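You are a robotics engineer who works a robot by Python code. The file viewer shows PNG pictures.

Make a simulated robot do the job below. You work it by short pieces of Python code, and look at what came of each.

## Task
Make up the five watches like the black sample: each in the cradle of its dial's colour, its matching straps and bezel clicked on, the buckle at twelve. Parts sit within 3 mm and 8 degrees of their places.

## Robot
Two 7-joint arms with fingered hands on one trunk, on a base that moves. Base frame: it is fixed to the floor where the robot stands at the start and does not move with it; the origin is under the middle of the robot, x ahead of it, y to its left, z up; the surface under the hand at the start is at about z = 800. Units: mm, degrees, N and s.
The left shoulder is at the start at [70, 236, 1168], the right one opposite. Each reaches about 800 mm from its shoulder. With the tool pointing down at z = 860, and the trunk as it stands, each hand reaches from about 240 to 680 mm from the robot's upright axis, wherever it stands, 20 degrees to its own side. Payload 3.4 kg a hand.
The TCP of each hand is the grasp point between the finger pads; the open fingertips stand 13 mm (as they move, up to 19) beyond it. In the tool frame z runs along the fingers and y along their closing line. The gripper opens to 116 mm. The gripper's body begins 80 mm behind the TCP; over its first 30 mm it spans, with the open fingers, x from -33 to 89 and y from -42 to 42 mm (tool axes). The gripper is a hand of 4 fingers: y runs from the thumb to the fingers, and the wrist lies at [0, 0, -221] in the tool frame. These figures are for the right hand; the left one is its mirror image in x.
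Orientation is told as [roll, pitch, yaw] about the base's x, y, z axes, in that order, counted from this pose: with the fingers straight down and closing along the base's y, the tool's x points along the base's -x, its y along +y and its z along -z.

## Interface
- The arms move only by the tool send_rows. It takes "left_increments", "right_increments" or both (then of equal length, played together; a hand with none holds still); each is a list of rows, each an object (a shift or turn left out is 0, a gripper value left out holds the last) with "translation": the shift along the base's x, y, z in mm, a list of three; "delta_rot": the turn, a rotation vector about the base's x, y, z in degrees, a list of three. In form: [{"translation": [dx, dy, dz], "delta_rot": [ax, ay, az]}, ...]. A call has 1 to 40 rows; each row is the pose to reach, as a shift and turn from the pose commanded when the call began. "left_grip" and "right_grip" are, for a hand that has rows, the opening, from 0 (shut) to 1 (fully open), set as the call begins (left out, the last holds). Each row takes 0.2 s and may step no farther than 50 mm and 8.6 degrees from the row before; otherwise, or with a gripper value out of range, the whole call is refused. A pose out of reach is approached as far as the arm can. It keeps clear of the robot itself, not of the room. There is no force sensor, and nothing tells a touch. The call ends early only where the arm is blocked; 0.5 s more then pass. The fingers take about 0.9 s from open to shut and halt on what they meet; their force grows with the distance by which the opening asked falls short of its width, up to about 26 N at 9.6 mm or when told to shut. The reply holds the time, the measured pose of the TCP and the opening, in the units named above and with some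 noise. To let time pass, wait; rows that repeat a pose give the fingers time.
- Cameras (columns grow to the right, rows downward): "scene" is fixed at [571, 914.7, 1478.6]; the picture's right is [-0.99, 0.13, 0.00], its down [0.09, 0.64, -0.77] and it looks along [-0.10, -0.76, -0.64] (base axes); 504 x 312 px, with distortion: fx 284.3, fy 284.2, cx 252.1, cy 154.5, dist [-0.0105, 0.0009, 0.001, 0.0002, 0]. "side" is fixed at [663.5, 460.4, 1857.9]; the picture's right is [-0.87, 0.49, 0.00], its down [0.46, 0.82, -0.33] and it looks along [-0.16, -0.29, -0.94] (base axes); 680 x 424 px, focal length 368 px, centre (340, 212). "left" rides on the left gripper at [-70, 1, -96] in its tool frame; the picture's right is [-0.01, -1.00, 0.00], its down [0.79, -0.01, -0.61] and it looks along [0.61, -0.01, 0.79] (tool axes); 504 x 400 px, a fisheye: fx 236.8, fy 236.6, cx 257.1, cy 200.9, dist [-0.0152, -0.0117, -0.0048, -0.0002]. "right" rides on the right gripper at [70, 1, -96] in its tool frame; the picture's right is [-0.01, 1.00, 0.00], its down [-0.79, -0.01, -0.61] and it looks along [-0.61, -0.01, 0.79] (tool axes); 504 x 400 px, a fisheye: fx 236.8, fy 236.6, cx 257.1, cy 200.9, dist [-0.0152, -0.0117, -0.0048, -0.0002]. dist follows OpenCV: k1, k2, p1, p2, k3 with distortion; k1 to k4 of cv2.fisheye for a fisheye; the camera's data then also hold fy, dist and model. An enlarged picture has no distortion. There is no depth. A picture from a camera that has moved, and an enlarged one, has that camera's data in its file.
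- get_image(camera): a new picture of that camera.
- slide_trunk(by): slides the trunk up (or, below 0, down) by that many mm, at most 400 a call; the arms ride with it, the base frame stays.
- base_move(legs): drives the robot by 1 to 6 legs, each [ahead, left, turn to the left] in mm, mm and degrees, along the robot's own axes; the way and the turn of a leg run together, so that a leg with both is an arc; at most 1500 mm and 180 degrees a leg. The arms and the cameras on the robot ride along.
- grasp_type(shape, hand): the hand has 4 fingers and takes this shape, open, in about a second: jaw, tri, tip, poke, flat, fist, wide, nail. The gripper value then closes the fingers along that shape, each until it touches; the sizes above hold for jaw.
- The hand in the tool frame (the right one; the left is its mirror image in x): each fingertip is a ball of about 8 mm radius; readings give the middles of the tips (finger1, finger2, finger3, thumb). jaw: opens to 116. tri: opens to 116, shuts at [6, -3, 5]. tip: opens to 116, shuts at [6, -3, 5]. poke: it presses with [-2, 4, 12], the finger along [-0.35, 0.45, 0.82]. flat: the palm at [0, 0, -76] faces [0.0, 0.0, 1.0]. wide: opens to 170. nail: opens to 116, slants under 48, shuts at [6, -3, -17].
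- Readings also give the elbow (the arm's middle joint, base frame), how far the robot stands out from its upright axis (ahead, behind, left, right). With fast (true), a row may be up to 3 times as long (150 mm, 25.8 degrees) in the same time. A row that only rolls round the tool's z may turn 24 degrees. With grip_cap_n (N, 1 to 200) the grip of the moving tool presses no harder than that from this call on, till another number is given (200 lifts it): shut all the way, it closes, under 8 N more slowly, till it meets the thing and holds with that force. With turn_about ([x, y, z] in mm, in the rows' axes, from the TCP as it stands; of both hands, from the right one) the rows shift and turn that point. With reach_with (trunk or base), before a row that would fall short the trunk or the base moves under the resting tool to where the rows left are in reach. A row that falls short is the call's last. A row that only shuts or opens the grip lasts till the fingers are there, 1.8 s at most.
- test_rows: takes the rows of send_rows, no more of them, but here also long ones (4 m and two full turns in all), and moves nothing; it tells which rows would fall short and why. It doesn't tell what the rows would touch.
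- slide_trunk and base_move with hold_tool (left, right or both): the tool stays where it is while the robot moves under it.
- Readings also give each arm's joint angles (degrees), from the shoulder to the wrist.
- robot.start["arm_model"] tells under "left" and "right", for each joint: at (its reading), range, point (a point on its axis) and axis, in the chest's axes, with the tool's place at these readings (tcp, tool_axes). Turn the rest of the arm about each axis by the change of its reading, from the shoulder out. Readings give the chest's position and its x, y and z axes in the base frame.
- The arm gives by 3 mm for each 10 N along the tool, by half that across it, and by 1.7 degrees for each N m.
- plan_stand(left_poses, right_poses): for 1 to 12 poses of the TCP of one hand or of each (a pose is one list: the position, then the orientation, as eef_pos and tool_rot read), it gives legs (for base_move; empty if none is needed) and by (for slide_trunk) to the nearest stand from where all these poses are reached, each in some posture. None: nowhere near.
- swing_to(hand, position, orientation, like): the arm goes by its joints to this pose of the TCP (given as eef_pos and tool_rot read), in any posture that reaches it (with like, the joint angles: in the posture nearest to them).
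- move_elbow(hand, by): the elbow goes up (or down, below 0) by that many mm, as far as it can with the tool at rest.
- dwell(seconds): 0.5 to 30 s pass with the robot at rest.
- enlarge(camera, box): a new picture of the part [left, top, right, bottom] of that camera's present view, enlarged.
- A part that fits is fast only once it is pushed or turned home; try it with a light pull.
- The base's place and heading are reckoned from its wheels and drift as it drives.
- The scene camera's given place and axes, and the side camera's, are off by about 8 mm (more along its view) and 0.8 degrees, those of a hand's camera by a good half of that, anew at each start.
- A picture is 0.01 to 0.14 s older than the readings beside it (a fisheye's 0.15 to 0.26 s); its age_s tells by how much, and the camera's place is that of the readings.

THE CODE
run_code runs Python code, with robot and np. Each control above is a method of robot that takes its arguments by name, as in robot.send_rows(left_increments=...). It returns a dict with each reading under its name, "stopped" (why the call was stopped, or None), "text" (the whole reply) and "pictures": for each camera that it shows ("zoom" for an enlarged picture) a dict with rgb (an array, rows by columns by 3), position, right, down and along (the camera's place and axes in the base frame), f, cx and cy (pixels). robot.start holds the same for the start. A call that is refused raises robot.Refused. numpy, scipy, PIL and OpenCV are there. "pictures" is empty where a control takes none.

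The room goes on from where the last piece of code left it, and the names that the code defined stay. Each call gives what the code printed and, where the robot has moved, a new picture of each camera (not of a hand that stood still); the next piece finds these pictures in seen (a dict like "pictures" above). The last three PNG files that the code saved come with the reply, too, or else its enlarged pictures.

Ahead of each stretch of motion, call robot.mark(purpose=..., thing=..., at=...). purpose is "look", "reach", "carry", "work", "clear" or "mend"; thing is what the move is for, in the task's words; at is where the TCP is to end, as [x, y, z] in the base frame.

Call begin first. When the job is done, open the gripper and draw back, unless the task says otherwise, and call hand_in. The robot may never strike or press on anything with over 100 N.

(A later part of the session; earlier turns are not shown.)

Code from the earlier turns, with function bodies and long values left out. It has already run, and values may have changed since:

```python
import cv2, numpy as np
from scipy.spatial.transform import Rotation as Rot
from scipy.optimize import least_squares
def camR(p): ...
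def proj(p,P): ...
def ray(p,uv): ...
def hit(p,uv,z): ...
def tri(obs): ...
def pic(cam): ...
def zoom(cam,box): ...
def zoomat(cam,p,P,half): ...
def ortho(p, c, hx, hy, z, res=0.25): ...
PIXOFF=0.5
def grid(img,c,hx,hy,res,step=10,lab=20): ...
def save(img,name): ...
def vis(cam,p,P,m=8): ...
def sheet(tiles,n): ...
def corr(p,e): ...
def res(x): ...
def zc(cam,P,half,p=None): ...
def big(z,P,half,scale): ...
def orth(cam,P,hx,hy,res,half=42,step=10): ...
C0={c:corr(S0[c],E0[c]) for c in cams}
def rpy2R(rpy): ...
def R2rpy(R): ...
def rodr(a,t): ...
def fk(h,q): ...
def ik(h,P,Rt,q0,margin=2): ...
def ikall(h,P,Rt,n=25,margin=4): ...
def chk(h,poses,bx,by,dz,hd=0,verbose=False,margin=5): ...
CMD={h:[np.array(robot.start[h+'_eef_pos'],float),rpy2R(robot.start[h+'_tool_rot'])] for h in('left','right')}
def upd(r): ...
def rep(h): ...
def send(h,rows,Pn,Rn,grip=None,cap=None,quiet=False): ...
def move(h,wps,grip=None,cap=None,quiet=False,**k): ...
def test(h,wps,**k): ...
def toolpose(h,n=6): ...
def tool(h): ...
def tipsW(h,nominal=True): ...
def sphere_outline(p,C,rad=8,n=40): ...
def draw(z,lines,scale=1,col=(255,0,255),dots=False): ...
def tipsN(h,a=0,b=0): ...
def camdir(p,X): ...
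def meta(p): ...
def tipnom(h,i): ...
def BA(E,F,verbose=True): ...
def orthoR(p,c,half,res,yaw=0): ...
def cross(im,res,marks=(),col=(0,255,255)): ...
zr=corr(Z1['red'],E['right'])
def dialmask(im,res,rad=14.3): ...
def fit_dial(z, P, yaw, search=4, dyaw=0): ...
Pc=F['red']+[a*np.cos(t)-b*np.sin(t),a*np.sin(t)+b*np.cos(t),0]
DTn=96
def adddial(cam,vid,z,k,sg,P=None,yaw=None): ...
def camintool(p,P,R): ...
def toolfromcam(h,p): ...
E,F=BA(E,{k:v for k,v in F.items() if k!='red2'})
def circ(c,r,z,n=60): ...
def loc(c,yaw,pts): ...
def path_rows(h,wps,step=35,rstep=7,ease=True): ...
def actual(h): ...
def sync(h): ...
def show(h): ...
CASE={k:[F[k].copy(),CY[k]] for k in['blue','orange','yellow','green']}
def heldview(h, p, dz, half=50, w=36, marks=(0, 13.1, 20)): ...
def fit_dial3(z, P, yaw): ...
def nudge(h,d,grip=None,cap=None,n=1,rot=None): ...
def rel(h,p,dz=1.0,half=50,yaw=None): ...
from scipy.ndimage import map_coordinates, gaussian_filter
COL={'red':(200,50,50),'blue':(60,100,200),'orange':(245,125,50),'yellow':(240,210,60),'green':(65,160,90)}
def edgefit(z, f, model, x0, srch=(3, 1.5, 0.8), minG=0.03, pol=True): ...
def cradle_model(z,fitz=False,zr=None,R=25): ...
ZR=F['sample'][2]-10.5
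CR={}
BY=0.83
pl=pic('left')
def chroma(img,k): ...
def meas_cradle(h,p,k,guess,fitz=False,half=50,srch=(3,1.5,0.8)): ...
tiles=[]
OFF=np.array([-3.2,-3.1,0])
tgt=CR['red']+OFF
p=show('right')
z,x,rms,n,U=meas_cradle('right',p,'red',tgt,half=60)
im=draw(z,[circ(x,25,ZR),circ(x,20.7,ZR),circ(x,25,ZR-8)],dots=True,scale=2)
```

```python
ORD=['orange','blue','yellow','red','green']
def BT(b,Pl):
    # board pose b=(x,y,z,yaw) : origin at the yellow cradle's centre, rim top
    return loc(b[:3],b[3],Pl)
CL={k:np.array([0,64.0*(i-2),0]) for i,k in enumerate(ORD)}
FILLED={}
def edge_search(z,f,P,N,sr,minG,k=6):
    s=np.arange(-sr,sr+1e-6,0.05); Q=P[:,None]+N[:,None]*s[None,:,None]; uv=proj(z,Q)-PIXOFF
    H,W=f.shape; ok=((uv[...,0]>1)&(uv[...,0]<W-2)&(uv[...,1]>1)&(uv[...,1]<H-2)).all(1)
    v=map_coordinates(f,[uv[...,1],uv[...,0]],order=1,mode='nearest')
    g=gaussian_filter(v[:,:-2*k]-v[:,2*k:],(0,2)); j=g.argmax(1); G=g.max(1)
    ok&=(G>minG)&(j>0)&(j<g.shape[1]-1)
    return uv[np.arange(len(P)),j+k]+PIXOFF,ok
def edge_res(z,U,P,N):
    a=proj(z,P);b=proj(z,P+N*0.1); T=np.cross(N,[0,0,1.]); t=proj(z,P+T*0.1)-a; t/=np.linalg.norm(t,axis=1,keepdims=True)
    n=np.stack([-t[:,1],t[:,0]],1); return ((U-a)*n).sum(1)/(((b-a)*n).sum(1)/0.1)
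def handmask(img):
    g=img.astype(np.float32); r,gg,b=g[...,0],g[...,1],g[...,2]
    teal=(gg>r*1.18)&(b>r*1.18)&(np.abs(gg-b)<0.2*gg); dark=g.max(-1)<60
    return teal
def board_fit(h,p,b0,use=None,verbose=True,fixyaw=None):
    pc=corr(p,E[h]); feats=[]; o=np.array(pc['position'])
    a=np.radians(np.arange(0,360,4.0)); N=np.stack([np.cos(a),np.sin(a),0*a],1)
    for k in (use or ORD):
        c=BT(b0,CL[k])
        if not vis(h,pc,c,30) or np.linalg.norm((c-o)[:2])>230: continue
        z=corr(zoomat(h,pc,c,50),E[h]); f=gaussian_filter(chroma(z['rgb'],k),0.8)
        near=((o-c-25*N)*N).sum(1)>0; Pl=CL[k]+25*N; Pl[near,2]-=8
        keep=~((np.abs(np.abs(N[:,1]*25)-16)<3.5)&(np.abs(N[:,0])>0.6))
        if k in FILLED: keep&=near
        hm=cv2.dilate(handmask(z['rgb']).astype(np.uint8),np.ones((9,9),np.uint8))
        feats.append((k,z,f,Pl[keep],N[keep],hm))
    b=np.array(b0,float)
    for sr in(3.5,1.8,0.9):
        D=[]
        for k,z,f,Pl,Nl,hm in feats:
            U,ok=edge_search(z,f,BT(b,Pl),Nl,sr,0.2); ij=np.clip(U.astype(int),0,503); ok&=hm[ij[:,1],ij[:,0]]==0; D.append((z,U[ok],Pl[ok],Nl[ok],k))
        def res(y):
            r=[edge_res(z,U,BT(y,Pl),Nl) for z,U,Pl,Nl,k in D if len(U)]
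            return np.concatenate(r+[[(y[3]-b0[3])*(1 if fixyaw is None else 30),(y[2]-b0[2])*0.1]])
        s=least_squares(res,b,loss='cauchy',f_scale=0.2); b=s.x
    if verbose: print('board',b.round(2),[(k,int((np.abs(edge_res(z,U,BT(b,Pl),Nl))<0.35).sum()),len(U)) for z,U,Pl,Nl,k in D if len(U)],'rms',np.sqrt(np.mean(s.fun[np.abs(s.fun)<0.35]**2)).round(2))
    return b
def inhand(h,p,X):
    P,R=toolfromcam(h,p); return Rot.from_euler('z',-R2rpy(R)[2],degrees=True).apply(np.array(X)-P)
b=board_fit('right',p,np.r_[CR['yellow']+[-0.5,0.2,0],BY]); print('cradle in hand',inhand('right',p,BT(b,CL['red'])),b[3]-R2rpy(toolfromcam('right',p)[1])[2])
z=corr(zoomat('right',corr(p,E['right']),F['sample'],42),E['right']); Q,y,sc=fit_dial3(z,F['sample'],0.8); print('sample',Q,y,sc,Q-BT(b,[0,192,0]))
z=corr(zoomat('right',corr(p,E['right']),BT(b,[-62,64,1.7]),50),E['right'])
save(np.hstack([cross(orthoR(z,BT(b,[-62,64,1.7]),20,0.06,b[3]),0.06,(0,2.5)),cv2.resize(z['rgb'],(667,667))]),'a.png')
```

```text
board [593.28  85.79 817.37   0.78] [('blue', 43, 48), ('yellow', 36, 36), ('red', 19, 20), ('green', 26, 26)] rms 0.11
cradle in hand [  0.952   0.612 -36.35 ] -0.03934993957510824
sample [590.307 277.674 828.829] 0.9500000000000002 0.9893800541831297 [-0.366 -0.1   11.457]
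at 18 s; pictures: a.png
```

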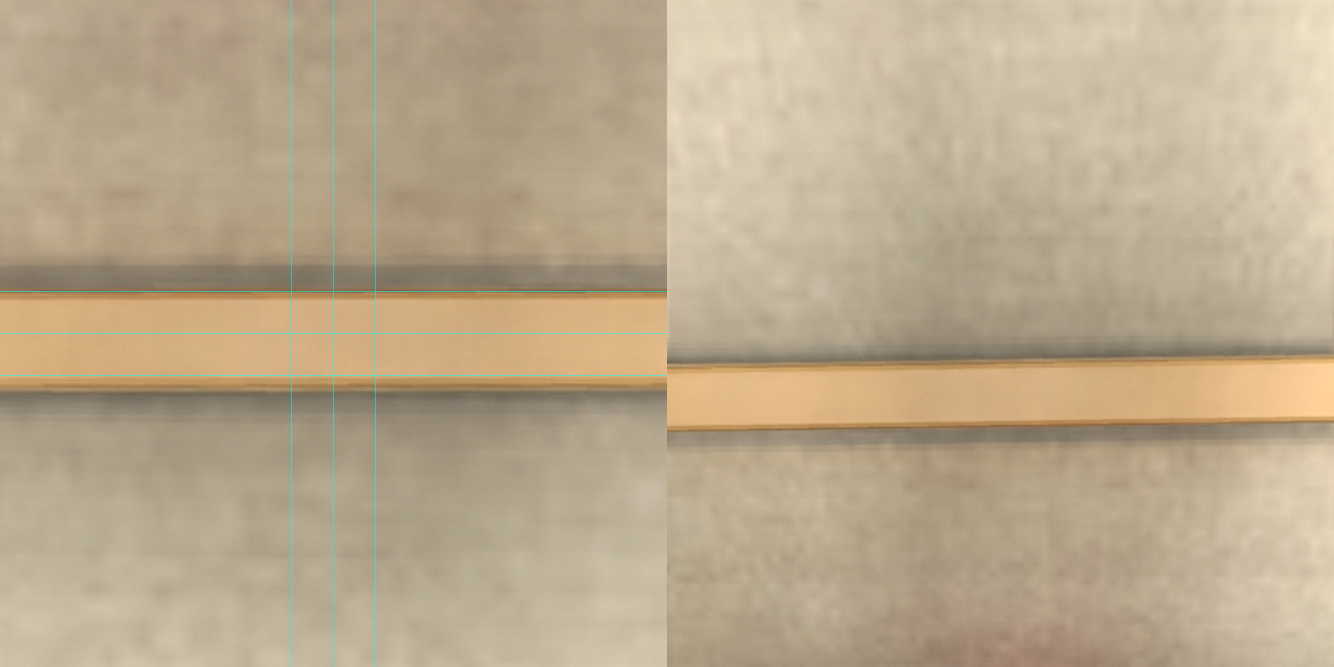

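```python
def path_rows(h,wps,step=35,rstep=7,ease=True):
    from scipy.spatial.transform import Slerp
    P0,R0=CMD[h]; Ps=[P0];Rs=[Rot.from_matrix(R0)];steps=[]
    for w in wps:
        p,o=w[:2]; Ps.append(np.array(p,float)); Rs.append(Rs[-1] if o is None else Rot.from_matrix(rpy2R(o))); steps.append(w[2] if len(w)>2 else step)
    d=[max(np.linalg.norm(Ps[i+1]-Ps[i])/steps[i],np.degrees((Rs[i+1]*Rs[i].inv()).magnitude())/rstep,1e-3) for i in range(len(wps))]
    s=np.r_[0,np.cumsum(d)]; L=s[-1]
    if ease and L>0.8:
        n=max(1,int(np.ceil(L-1.0))); w=np.r_[0.6,np.ones(n),0.37,0.04,0.005]
    else: w=np.ones(int(np.ceil(L)))
    ts=np.clip(np.cumsum(w)/w.sum()*L,0,L); sl=Slerp(s,Rot.concatenate(Rs)); rows=[]
    for t in ts:
        p=np.array([np.interp(t,s,[q[k] for q in Ps]) for k in range(3)])
        rows.append({'translation':(p-P0).round(3).tolist(),'delta_rot':(sl(t)*Rs[0].inv()).as_rotvec(degrees=True).round(3).tolist()})
    return rows,Ps[-1],Rs[-1].as_matrix()
def rod_x(h,p,b,yl,xl=-59.45,sgn=1):
    # offset of the rod's top edge along the board's x, in this picture
    c=BT(b,[xl,yl,1.7]); z=corr(zoomat(h,corr(p,E[h]),c,50),E[h]); g=z['rgb'].astype(np.float32); f=gaussian_filter((g[...,0]-g[...,2])/(g.sum(-1)+20),0.8)
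    Pl=np.array([[xl,yl+v,1.7] for v in np.arange(-18,18.1,1)]); N=np.tile([sgn*1.,0,0],(len(Pl),1))
    U,ok=edge_search(z,f,BT(b,Pl),N,3,0.04); r=edge_res(z,U[ok],BT(b,Pl[ok]),N[ok]); return sgn*np.median(r)
print('rod',rod_x('right',p,b,64))
def align_err(h,p,b0,k,d):
    b=board_fit(h,p,b0); rx=rod_x(h,p,b,CL[k][1]); c=inhand(h,p,BT(b,CL[k])); yw=b[3]-R2rpy(toolfromcam(h,p)[1])[2]
    print('cradle-minus-dial',(c-d).round(2),'rod says dx',round(rx,2),'yaw',round(yw,2)); return b,c-d,rx,yw
P=CMD['right'][0]
r=move('right',[(P+[0.9,0.35,-12],None,9),(P+[0.9,0.35,-19.5],None,6)])
p=show('right'); z,d,dy=rel('right',p); b,e,rx,yw=align_err('right',p,b,'red',d)
save(z['rgb'],'a.png')
```

```text
rod 0.19988584073347565
right pos [590.3, 147.7, 833.0] rot [0.0, 0.1, 0.8] w 23.5 | cmd [590.2 146.9 834.5] [0.  0.  0.8] | stop None t 19.6
right actual [592.22 148.61 835.81] [ 0.04 -0.01  0.77] off [1.99 1.74 1.31] w 23.5
dial in hand axes [0.1  0.27 1.3 ] yaw 0.0 score 0.93
board [592.95  83.88 819.96   0.71] [('blue', 51, 54), ('yellow', 32, 32), ('red', 19, 19), ('green', 23, 25)] rms 0.13
cradle-minus-dial [ -0.17  -1.   -17.14] rod says dx 0.25 yaw -0.07
at 20 s; pictures: scene, right, side, a.png
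```

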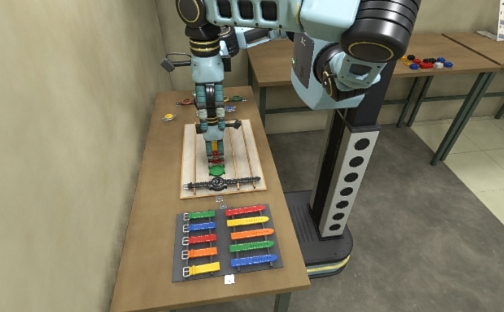

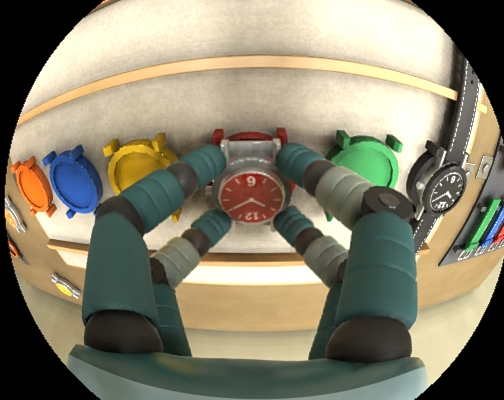

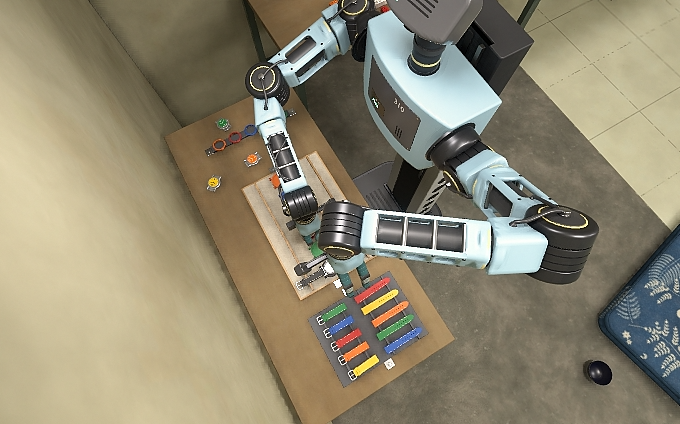

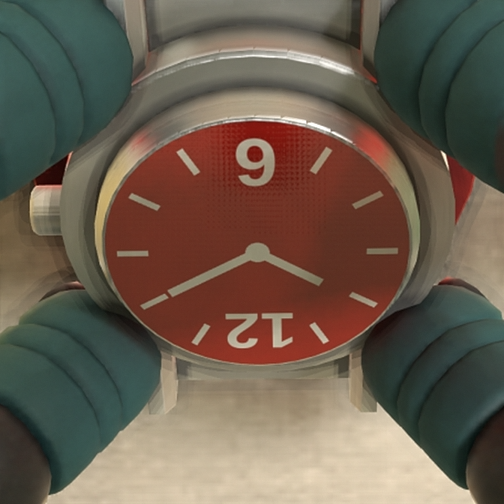

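```python
def fine(h,d,grip=None,cap=None,rot=None,w=(0.7,0.97,1.0)):
    rv=np.zeros(3) if rot is None else np.array(rot,float)
    rows=[{'translation':(np.array(d,float)*s).round(3).tolist(),'delta_rot':(rv*s).round(3).tolist()} for s in w]
    return send(h,rows,CMD[h][0]+d,Rot.from_rotvec(rv,degrees=True).as_matrix()@CMD[h][1],grip,cap)
r=fine('right',[-0.15,-1.0,-1.3])
p=show('right'); z,d,dy=rel('right',p); b,e,rx,yw=align_err('right',p,b,'red',d)
z=corr(zoomat('scene',C0['scene'],CR['red']+[0,0,10],42),E['scene']); save(cv2.resize(z['rgb'],None,fx=2.4,fy=2.4,interpolation=cv2.INTER_CUBIC),'a.png')
```

```text
right pos [589.5, 145.7, 832.6] rot [0.0, -0.1, 0.7] w 23.5 | cmd [590.1 145.9 833.2] [0.  0.  0.8] | stop None t 21.0
right actual [591.52 145.56 832.71] [ 0.16 -0.01  0.73] off [ 1.44 -0.31 -0.49] w 23.5
dial in hand axes [0.05 0.26 1.37] yaw 0.0 score 0.94
board [591.91  82.55 818.17   0.66] [('blue', 48, 56), ('yellow', 31, 31), ('red', 9, 10), ('green', 22, 24)] rms 0.13
cradle-minus-dial [ -0.39   0.73 -15.91] rod says dx 0.2 yaw -0.06
at 21 s; pictures: scene, side, a.png
```

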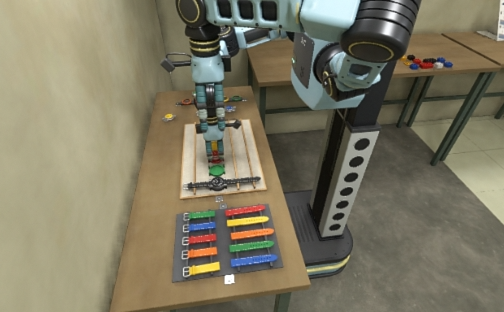

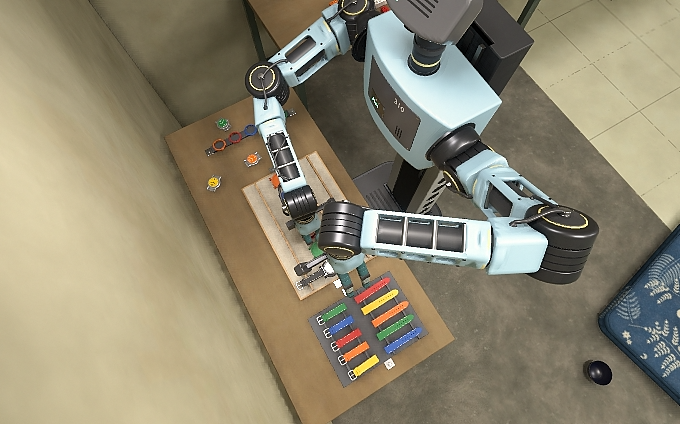

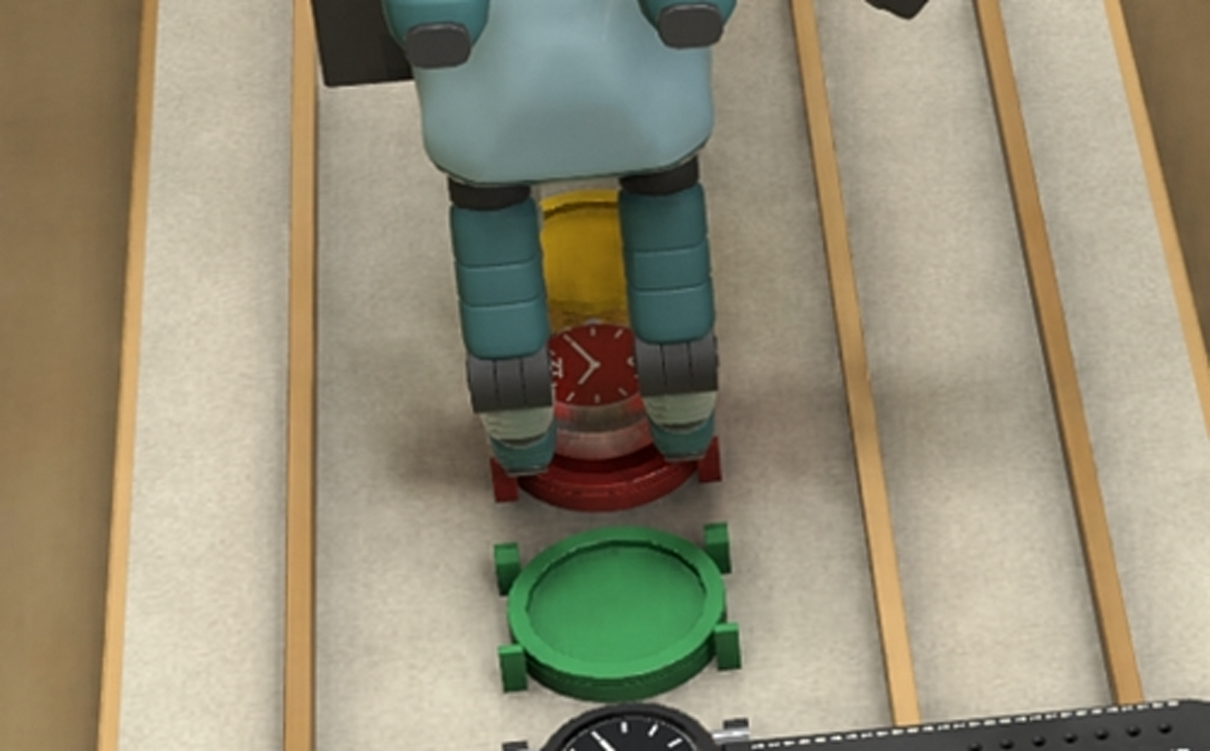

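```python
r=fine('right',[-0.3,0.5,-1.2],w=(0.6,0.95,0.99,1.0))
p=show('right'); z,d,dy=rel('right',p); b,e,rx,yw=align_err('right',p,b,'red',d); print(r['right_fingertips'])
```

```text
right pos [590.3, 145.5, 832.1] rot [0.0, -0.1, 0.7] w 23.5 | cmd [589.8 146.4 832. ] [0.  0.  0.8] | stop None t 22.0
right actual [591.04 145.9  833.5 ] [ 0.11 -0.08  0.74] off [ 1.26 -0.47  1.5 ] w 23.5
dial in hand axes [ 0.16 -0.15  1.26] yaw -0.35 score 0.94
board [591.69  82.79 819.42   0.77] [('blue', 54, 54), ('yellow', 30, 31), ('red', 22, 23), ('green', 23, 24)] rms 0.16
cradle-minus-dial [ -0.36   1.03 -15.33] rod says dx 0.2 yaw 0.03
[[19.2, 18.7, 5.0], [-18.7, 19.2, 4.0], [-19.1, -19.3, 3.4], [18.0, -18.9, 4.2]]
at 22 s; pictures: scene, side, 256_zoom.png, 257_zoom.png, 258_zoom.png
```

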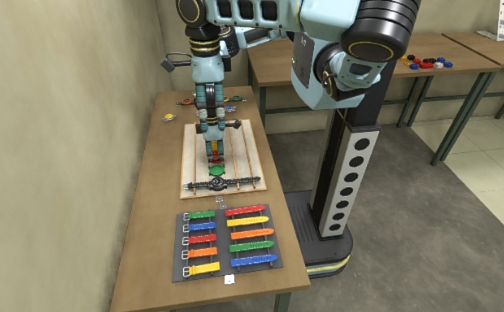

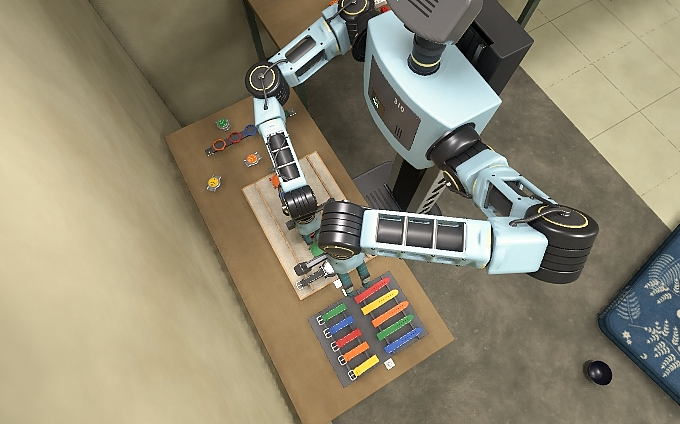

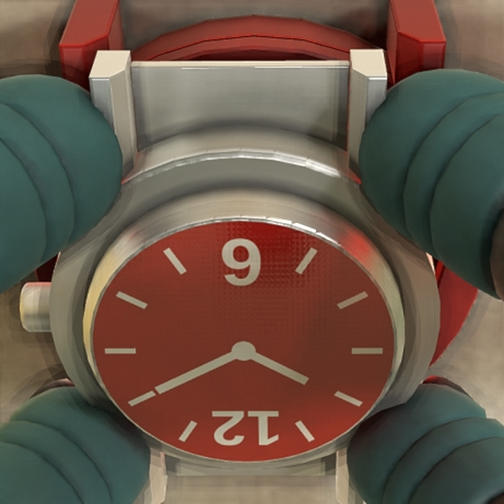

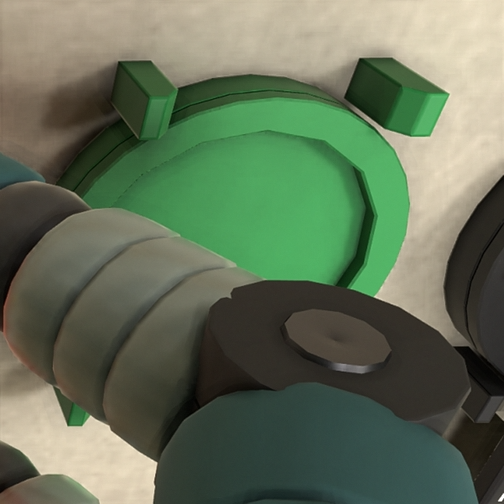

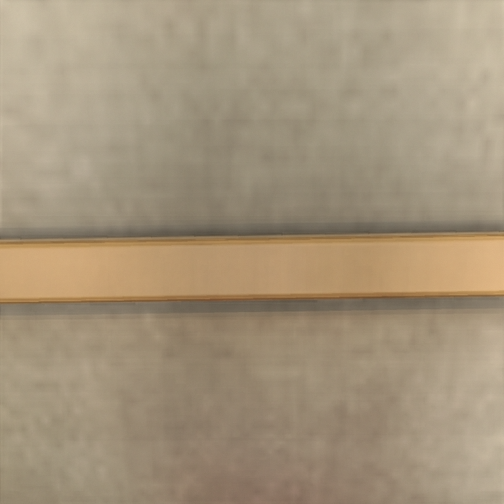

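```python
r=fine('right',[-0.1,0.45,0.8],w=(0.6,0.95,0.99,1.0))
p=show('right'); z,d,dy=rel('right',p); b,e,rx,yw=align_err('right',p,b,'red',d)
```

```text
right pos [590.3, 145.4, 832.1] rot [0.0, -0.1, 0.7] w 23.5 | cmd [589.7 146.8 832.8] [0.  0.  0.8] | stop None t 22.9
right actual [591.06 145.85 833.51] [ 0.14 -0.09  0.74] off [ 1.37 -0.97  0.71] w 23.5
dial in hand axes [ 0.16 -0.2   1.26] yaw -0.5 score 0.94
board [591.71  82.72 819.44   0.77] [('blue', 52, 55), ('yellow', 30, 31), ('red', 22, 23), ('green', 24, 25)] rms 0.14
cradle-minus-dial [ -0.35   1.06 -15.33] rod says dx 0.2 yaw 0.03
at 23 s; pictures: scene, side, 266_zoom.png, 267_zoom.png, 268_zoom.png
```

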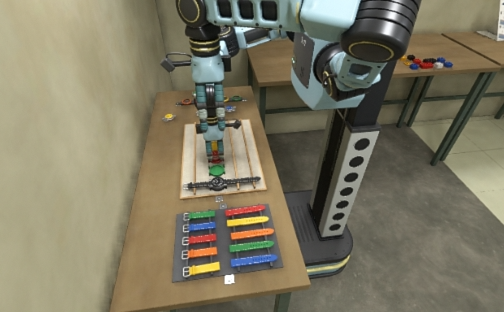

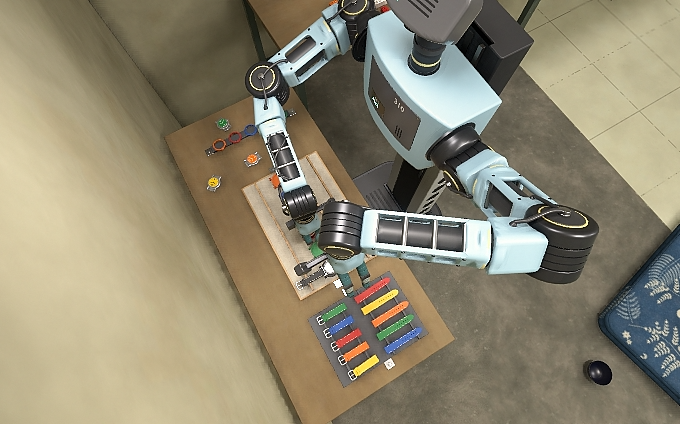

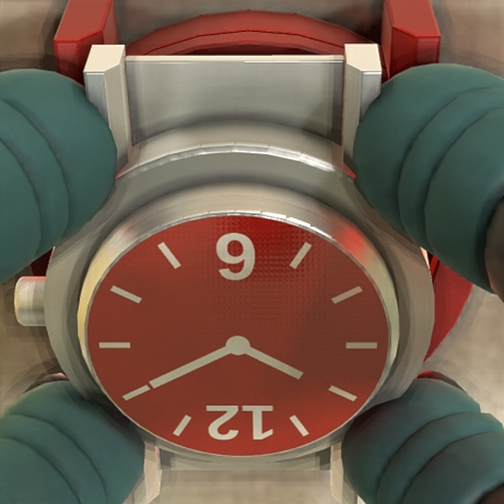

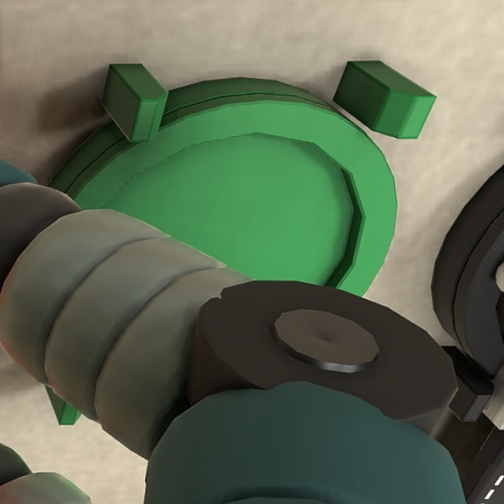

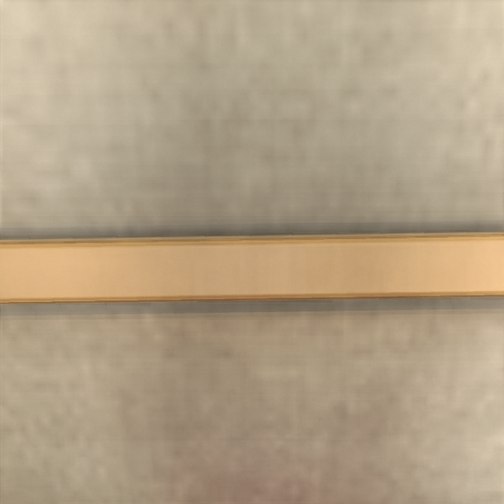

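```python
r=fine('right',[-0.1,0.5,0.9],w=(0.6,0.95,0.99,1.0))
p=show('right'); z,d,dy=rel('right',p); b,e,rx,yw=align_err('right',p,b,'red',d); save(p['rgb'],'a.png')
```

```text
right pos [590.0, 146.7, 831.8] rot [0.0, -0.1, 0.7] w 23.4 | cmd [589.6 147.3 833.7] [0.  0.  0.8] | stop None t 23.8
right actual [590.51 147.57 832.78] [ 0.   -0.06  0.79] off [ 0.92  0.25 -0.92] w 23.4
dial in hand axes [ 0.22 -0.25  1.17] yaw -0.15 score 0.94
board [591.71  83.62 818.59   0.81] [('blue', 52, 53), ('yellow', 26, 30), ('red', 18, 18), ('green', 23, 25)] rms 0.16
cradle-minus-dial [  0.07   0.29 -15.35] rod says dx 0.2 yaw 0.02
at 24 s; pictures: scene, side, a.png
```

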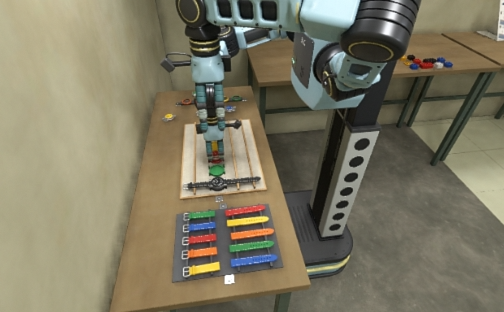

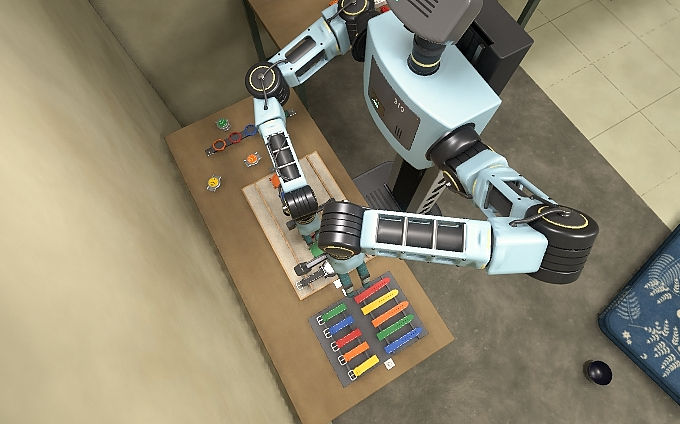

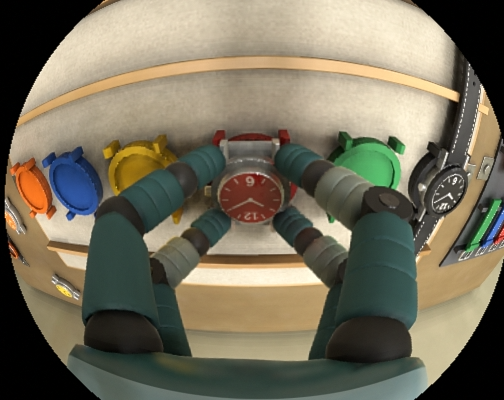

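```python
robot.mark(purpose='clear',thing='red watch case',at=[590,147,870])
r=nudge('right',[0,0,0],grip=36,n=2)
p=show('right')
def seated(h,p,b,k):
    b=board_fit(h,p,b); c=BT(b,CL[k]+[0,0,11.3]); z=corr(zoomat(h,corr(p,E[h]),c,50),E[h]); Q,y,sc=fit_dial3(z,c,b[3])
    print(k,'dial on board',Rot.from_euler('z',-b[3],degrees=True).apply(Q-BT(b,CL[k])).round(2),'yaw',round(y-b[3],2),'score',round(sc,2)); return b,z
b,z=seated('right',p,b,'red')
z2=corr(zoomat('scene',C0['scene'],CR['red']+[0,0,10],42),E['scene'])
save(z['rgb'],'a.png');save(cv2.resize(z2['rgb'],None,fx=2,fy=2,interpolation=cv2.INTER_CUBIC),'b.png')
```

```text
right pos [590.2, 146.9, 831.8] rot [0.0, 0.0, 0.8] w 36.2 | cmd [589.6 147.3 833.7] [0.  0.  0.8] | stop None t 25.0
right actual [590.68 147.81 832.82] [-0.06 -0.1   0.82] off [ 1.09  0.49 -0.88] w 36.2
board [591.96  83.42 818.8    0.83] [('blue', 48, 49), ('yellow', 32, 33), ('red', 27, 35), ('green', 23, 23)] rms 0.16
red dial on board [-0.3   0.3  10.87] yaw 0.5 score 0.96
at 25 s; pictures: scene, right, side, a.png, b.png
```

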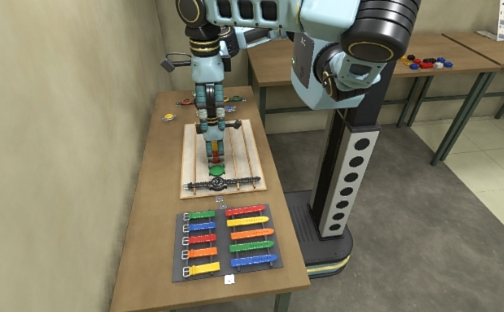

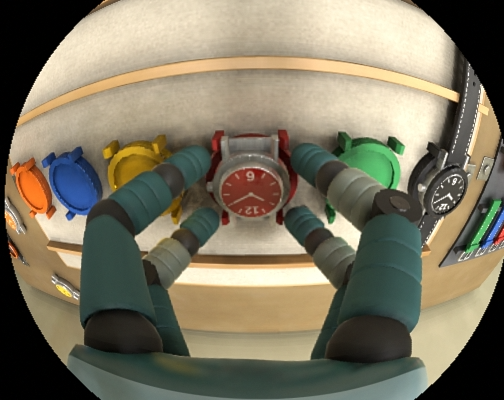

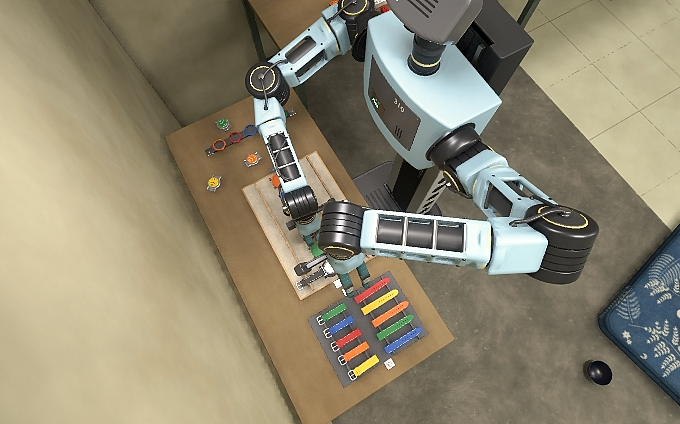

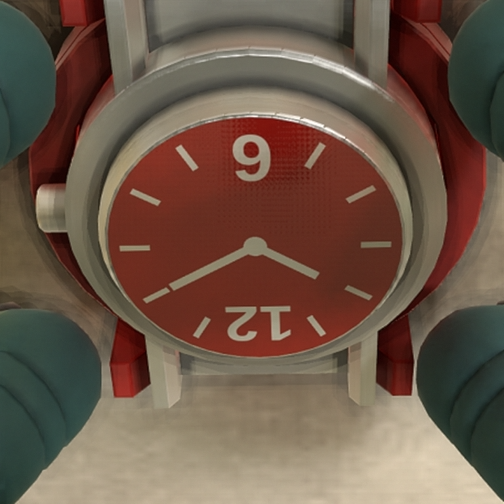

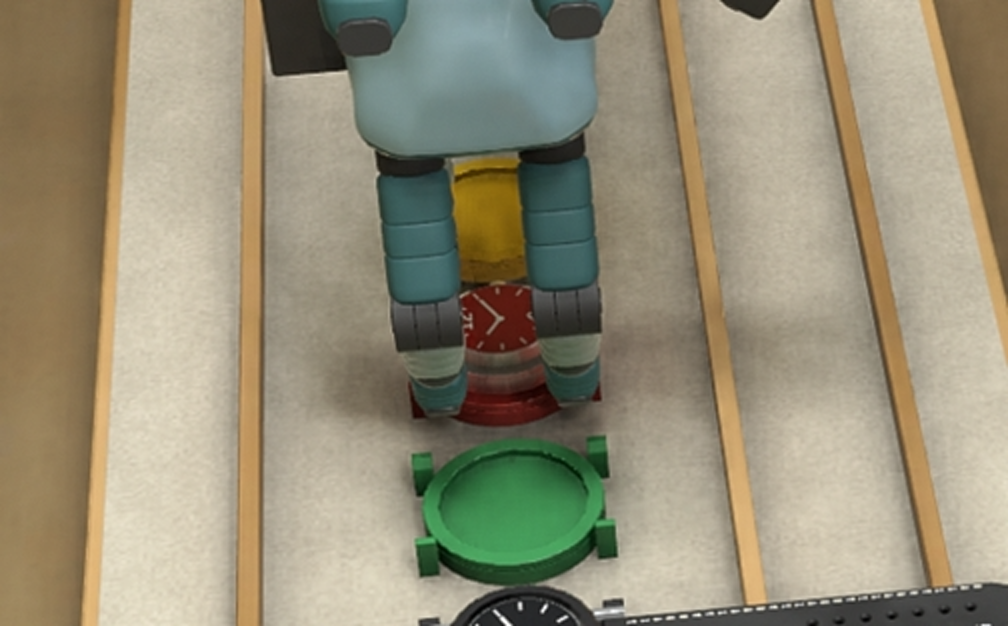

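```python
FILLED['red']=True; OFF=np.array([-2.6,-2.5,0]); BB=np.r_[CR['yellow']+[-1.5,-2,0.3],BY]
def side_case(k):
    z=corr(zoomat('side',C0['side'],CASE[k][0],45),E['side']); Q,y,sc=fit_dial(z,*CASE[k]); print('side',k,Q.round(1),round(y,1),round(sc,2)); return Q,y,sc
for k in['blue','orange','yellow','green']: side_case(k)
def to_case(k,via=None):
    P=CMD['right'][0]; T=CASE[k][0]+OFF; y=CASE[k][1]
    robot.mark(purpose='reach',thing=k+' watch case',at=[float(T[0]),float(T[1]),814])
    u=(T-P)*[1,1,0]; u/=np.linalg.norm(u)
    wps=[(np.r_[P[:2],P[2]+14],None,14),(np.r_[P[:2]+15*u[:2],862],None,25),(np.r_[T[:2]-18*u[:2],858],(0,0,y),45),(np.r_[T[:2],840],None,20)]
    r=move('right',wps,grip=36); p=show('right')
    z=corr(zoomat('right',corr(p,E['right']),T,50),E['right']); Q,yy,sc=fit_dial(z,T,y,search=6); Q,yy,sc=fit_dial3(z,Q,yy)
    P,R=toolfromcam('right',p); e=Q-P; ey=yy-R2rpy(R)[2]; print('dial minus TCP',e.round(2),'yaw',round(ey,2),'score',round(sc,2)); return e,ey,sc
e,ey,sc=to_case('blue')
z2=corr(zoomat('scene',C0['scene'],CR['green']+[0,0,10],42),E['scene']); save(cv2.resize(z2['rgb'],None,fx=2.5,fy=2.5,interpolation=cv2.INTER_CUBIC),'b.png')
```

```text
side blue [ 530.7 -168.5  815.8] -5.7 0.11
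side orange [ 638.6 -151.7  815.6] 9.5 0.96
side yellow [ 778.  -136.4  815.7] 44.6 0.97
side green [ 668.9 -319.8  815.7] -71.5 0.97
right pos [520.7, -172.7, 839.2] rot [0.1, 0.0, -7.6] w 36.3 | cmd [ 521.7 -172.2  840. ] [ 0.   0.  -7.8] | stop None t 28.4
right actual [ 523.15 -173.13  840.55] [ 0.12 -0.04 -7.58] off [ 1.47 -0.94  0.55] w 36.3
dial minus TCP [ -0.54   1.66 -23.64] yaw -0.12 score 0.86
at 28 s; pictures: scene, right, side, b.png
```

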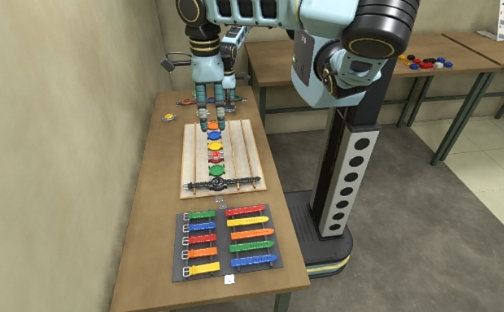

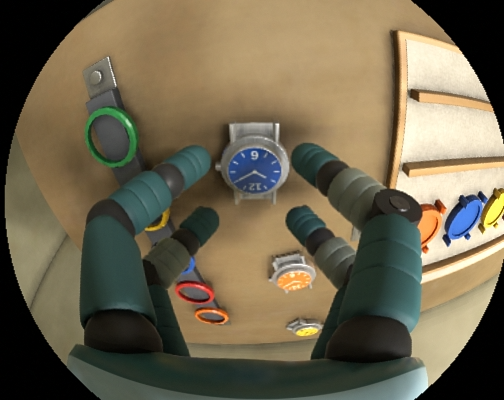

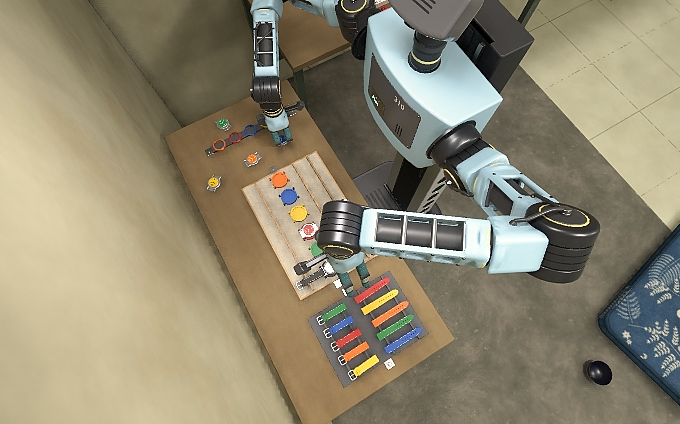

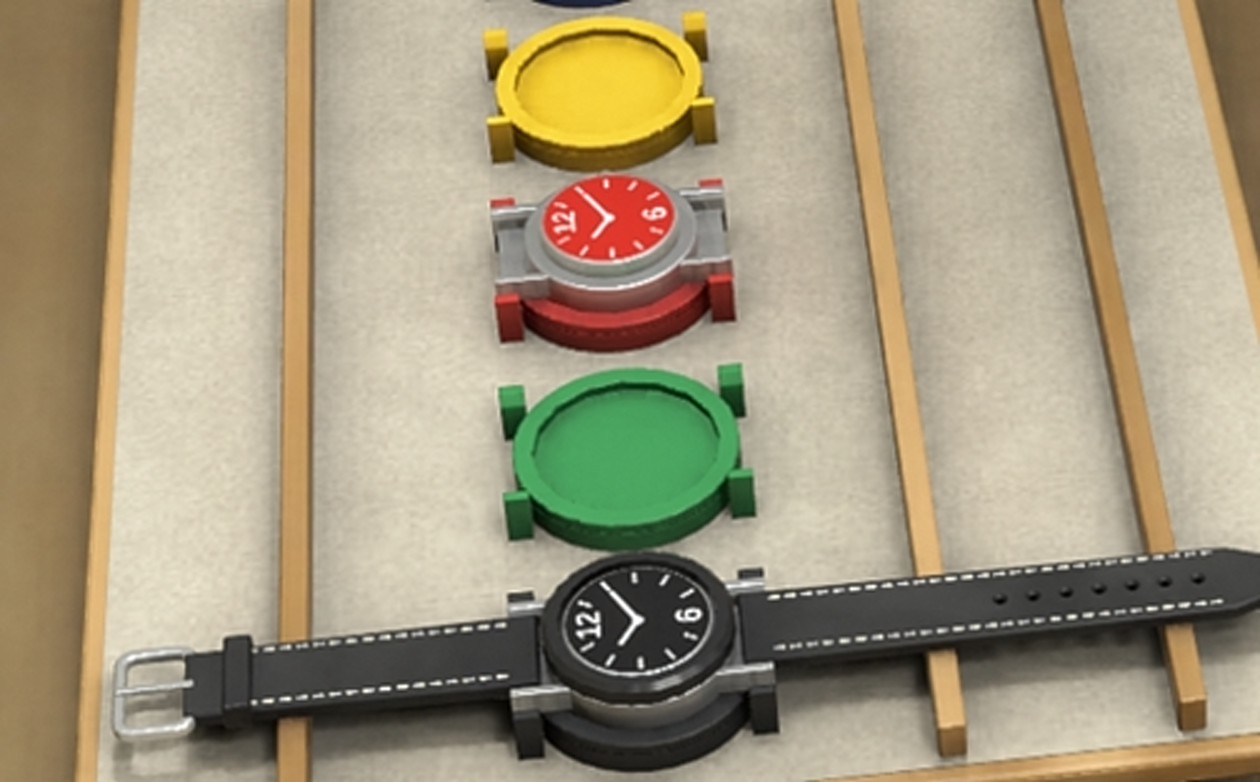

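```python
def down_case(e,ey):
    P=CMD['right'][0]; y=R2rpy(CMD['right'][1])[2]+ey
    r=move('right',[(P+[e[0],e[1],e[2]+5],(0,0,y),12),(P+[e[0],e[1],e[2]-2.2],None,5)])
    p=show('right'); return rel('right',p)
z,d,dy=down_case(e,ey)
```

```text
right pos [521.8, -170.3, 813.8] rot [0.2, 0.0, -8.2] w 36.3 | cmd [ 521.1 -170.5  814.2] [ 0.  0. -8.] | stop None t 29.9
right actual [ 522.68 -170.62  815.14] [ 0.18 -0.04 -8.06] off [ 1.54 -0.1   0.98] w 36.3
dial in hand axes [-0.81 -1.89  1.08] yaw 0.45 score 0.79
at 30 s; pictures: scene, right, side, 300_zoom.png
```

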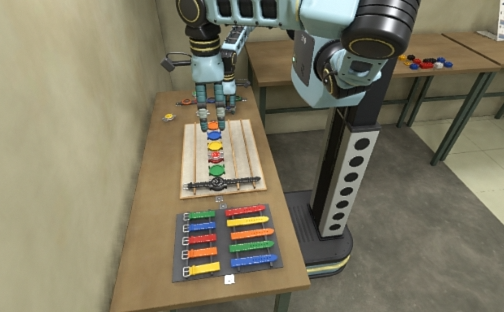

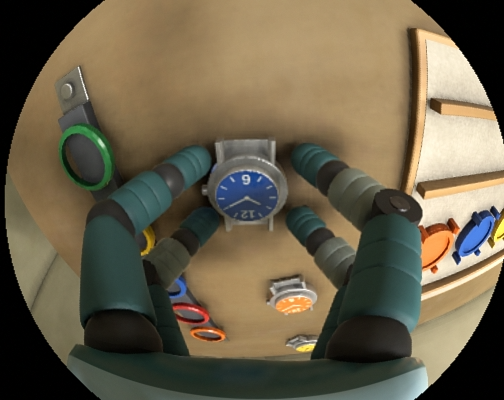

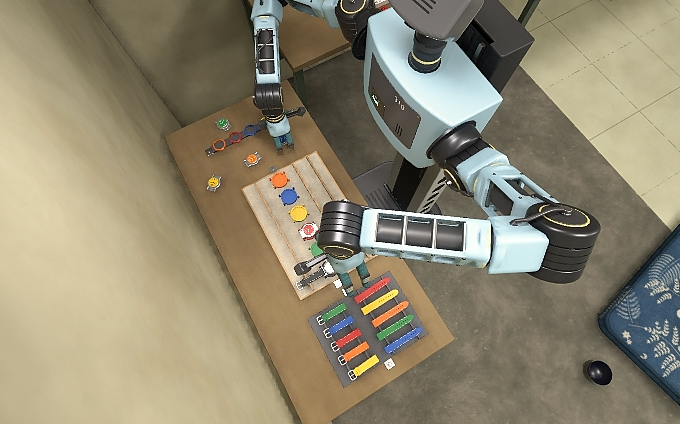

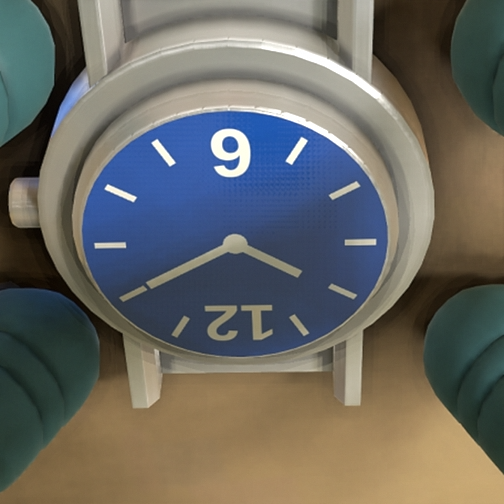

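```python
def grab_case(k,d):
    y=R2rpy(CMD['right'][1])[2]; v=Rot.from_euler('z',y,degrees=True).apply([d[0],d[1],0])*0.7
    r=nudge('right',[v[0],v[1],0.0],grip=0,cap=7,n=1)
    if not 19<r['right_width']<28: print('unexpected width'); return False
    return True
def to_cradle(k,zh=846):
    P=CMD['right'][0]; T=CR[k]+OFF; u=(T-P)*[1,1,0]; u/=np.linalg.norm(u)
    robot.mark(purpose='carry',thing=k+' watch case',at=[float(T[0]),float(T[1]),833])
    wps=[(np.r_[P[:2],P[2]+12],None,7),(np.r_[P[:2]+12*u[:2],860],None,22),(np.r_[T[:2]-14*u[:2],866],(0,0,BY),42),(np.r_[T[:2],858],None,14),(np.r_[T[:2],zh],None,6)]
    r=move('right',wps); p=show('right'); z,d,dy=rel('right',p)
    P,R=toolfromcam('right',p); b0=np.r_[CR['yellow']+OFF+(P-CMD['right'][0])*0.8,BY]
    return align_err('right',p,b0,k,d)+(dy,)
if grab_case('blue',d): b,e,rx,yw,dy=to_cradle('blue')
```

```text
right pos [521.2, -172.4, 815.4] rot [0.2, 0.1, -8.2] w 21.9 | cmd [ 520.4 -171.8  814.2] [ 0.  0. -8.] | stop None t 30.7
right pos [592.6, 18.4, 845.0] rot [-0.2, 0.1, 0.7] w 23.0 | cmd [591.8  19.2 846. ] [0.  0.  0.8] | stop None t 34.4
right actual [592.73  18.46 845.44] [-0.12  0.05  0.71] off [ 0.93 -0.76 -0.56] w 23.0
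dial in hand axes [0.76 0.68 0.21] yaw 0.0 score 0.87
board [591.63  82.06 818.09   0.7 ] [('orange', 36, 36), ('blue', 17, 18), ('yellow', 36, 36), ('red', 23, 23)] rms 0.12
cradle-minus-dial [ -1.08  -1.07 -27.55] rod says dx 0.25 yaw -0.01
at 34 s; pictures: scene, right, side, 308_zoom.png, 309_zoom.png, 310_zoom.png
```

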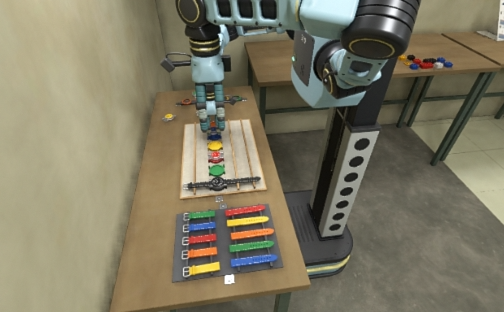

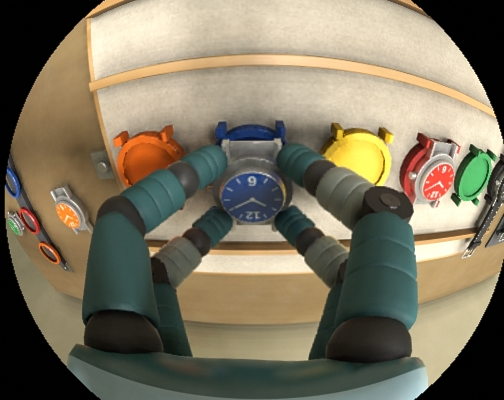

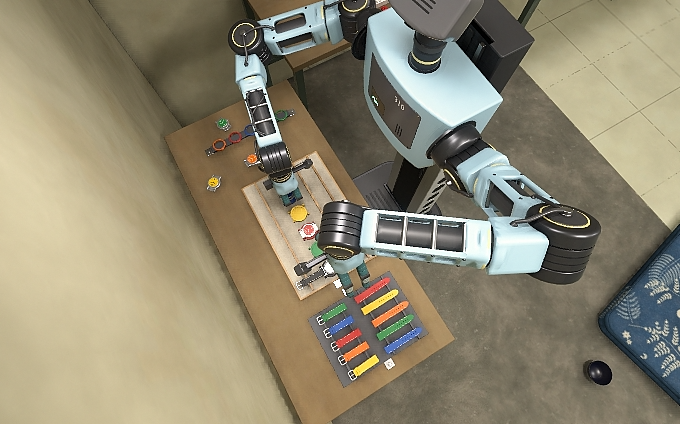

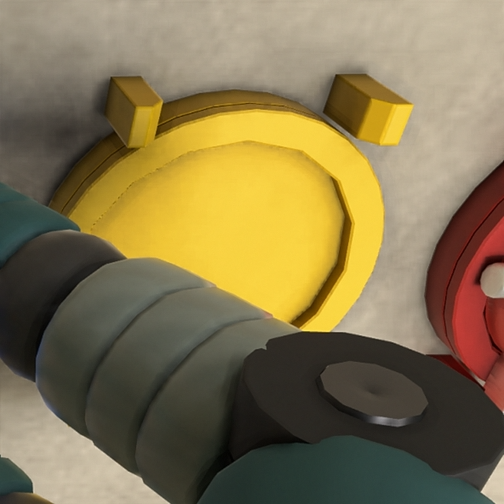

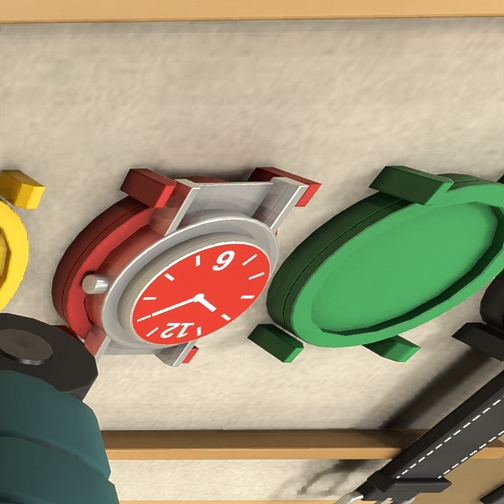

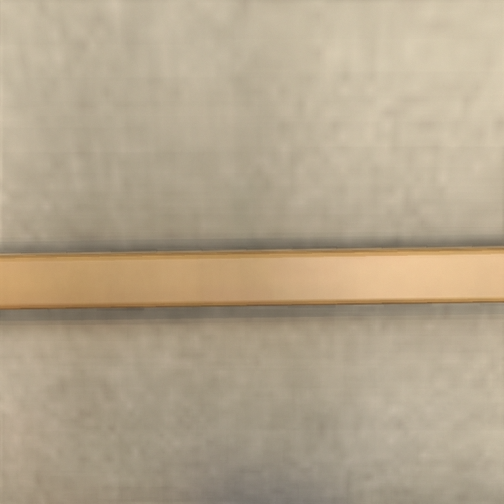

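```python
def dialmask(im,res,rad=14.3):
    n=im.shape[0];a=(np.arange(n)-(n-1)/2)*res;rr=np.hypot(*np.meshgrid(a,a))
    bg=cv2.medianBlur(im,31).astype(np.float32); m=np.linalg.norm(im.astype(np.float32)-bg,axis=-1)
    m=cv2.GaussianBlur(m,(0,0),0.7); mx=cv2.GaussianBlur(cv2.dilate(m,np.ones((17,17),np.uint8)),(0,0),3)
    return m/np.maximum(mx,45),rr
im=orthoR(zr,Pc,DTn*0.15+1e-6,0.15,-15.9); DT,rr=dialmask(im,0.15); DT=cv2.GaussianBlur(DT,(0,0),1.2); DM=(rr<14.0).astype(np.float32)
p=pic('right'); z,d,dy=rel('right',p); b,e,rx,yw=align_err('right',p,b,'blue',d)
c=BT(b,CL['red']+[0,0,11.3]); zz=corr(zoomat('right',corr(p,E['right']),c,42),E['right']); Q,y,sc=fit_dial3(zz,c,b[3]); print(Q-BT(b,CL['red']),y,sc)
save(z['rgb'],'a.png')
```

```text
dial in hand axes [0.71 0.69 0.26] yaw 0.0 score 0.99
board [591.63  82.07 818.09   0.7 ] [('orange', 36, 36), ('blue', 17, 18), ('yellow', 36, 36), ('red', 23, 23)] rms 0.12
cradle-minus-dial [ -1.03  -1.07 -27.61] rod says dx 0.25 yaw -0.01
[-0.278  0.062 10.835] 1.3492560254085875 0.990493320458904
at 34 s; pictures: a.png
```

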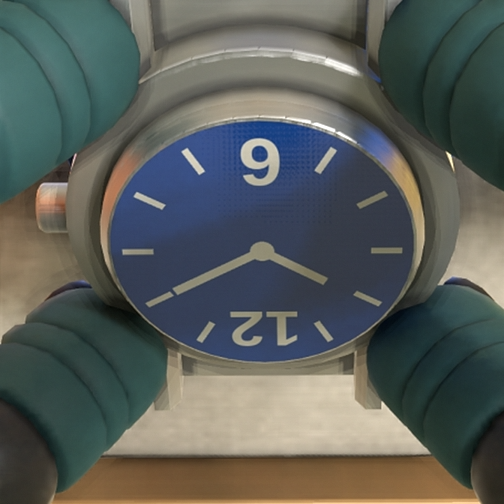

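```python
def lower_case(k,b,e,d,yw,gap=15.2):
    P=CMD['right'][0]; dz=(e[2]+d[2])+gap; v=np.array([e[0]-0.25,e[1],0])
    r=move('right',[(P+v+[0,0,dz*0.5],None,5),(P+v+[0,0,dz],None,4)])
    p=show('right'); z,d,dy=rel('right',p); b,e,rx,yw=align_err('right',p,b,k,d); print('TCP over rim',round(-(e[2]+d[2]),2)); return b,e,d,yw
b,e,d,yw=lower_case('blue',b,e,d,yw)
```

```text
right pos [590.7, 18.7, 832.8] rot [-0.2, 0.2, 0.7] w 23.0 | cmd [590.5  18.1 833.9] [0.  0.  0.8] | stop None t 35.6
right actual [592.01  17.88 834.79] [-0.11  0.18  0.71] off [ 1.49 -0.27  0.93] w 23.0
dial in hand axes [0.58 0.62 0.4 ] yaw -0.35 score 0.99
board [592.27  83.42 819.48   0.69] [('orange', 30, 30), ('blue', 22, 23), ('yellow', 30, 30), ('red', 27, 28)] rms 0.13
cradle-minus-dial [  0.47   0.91 -15.71] rod says dx 0.3 yaw -0.02
TCP over rim 15.31
at 36 s; pictures: scene, right, side, 325_zoom.png, 326_zoom.png, 327_zoom.png
```

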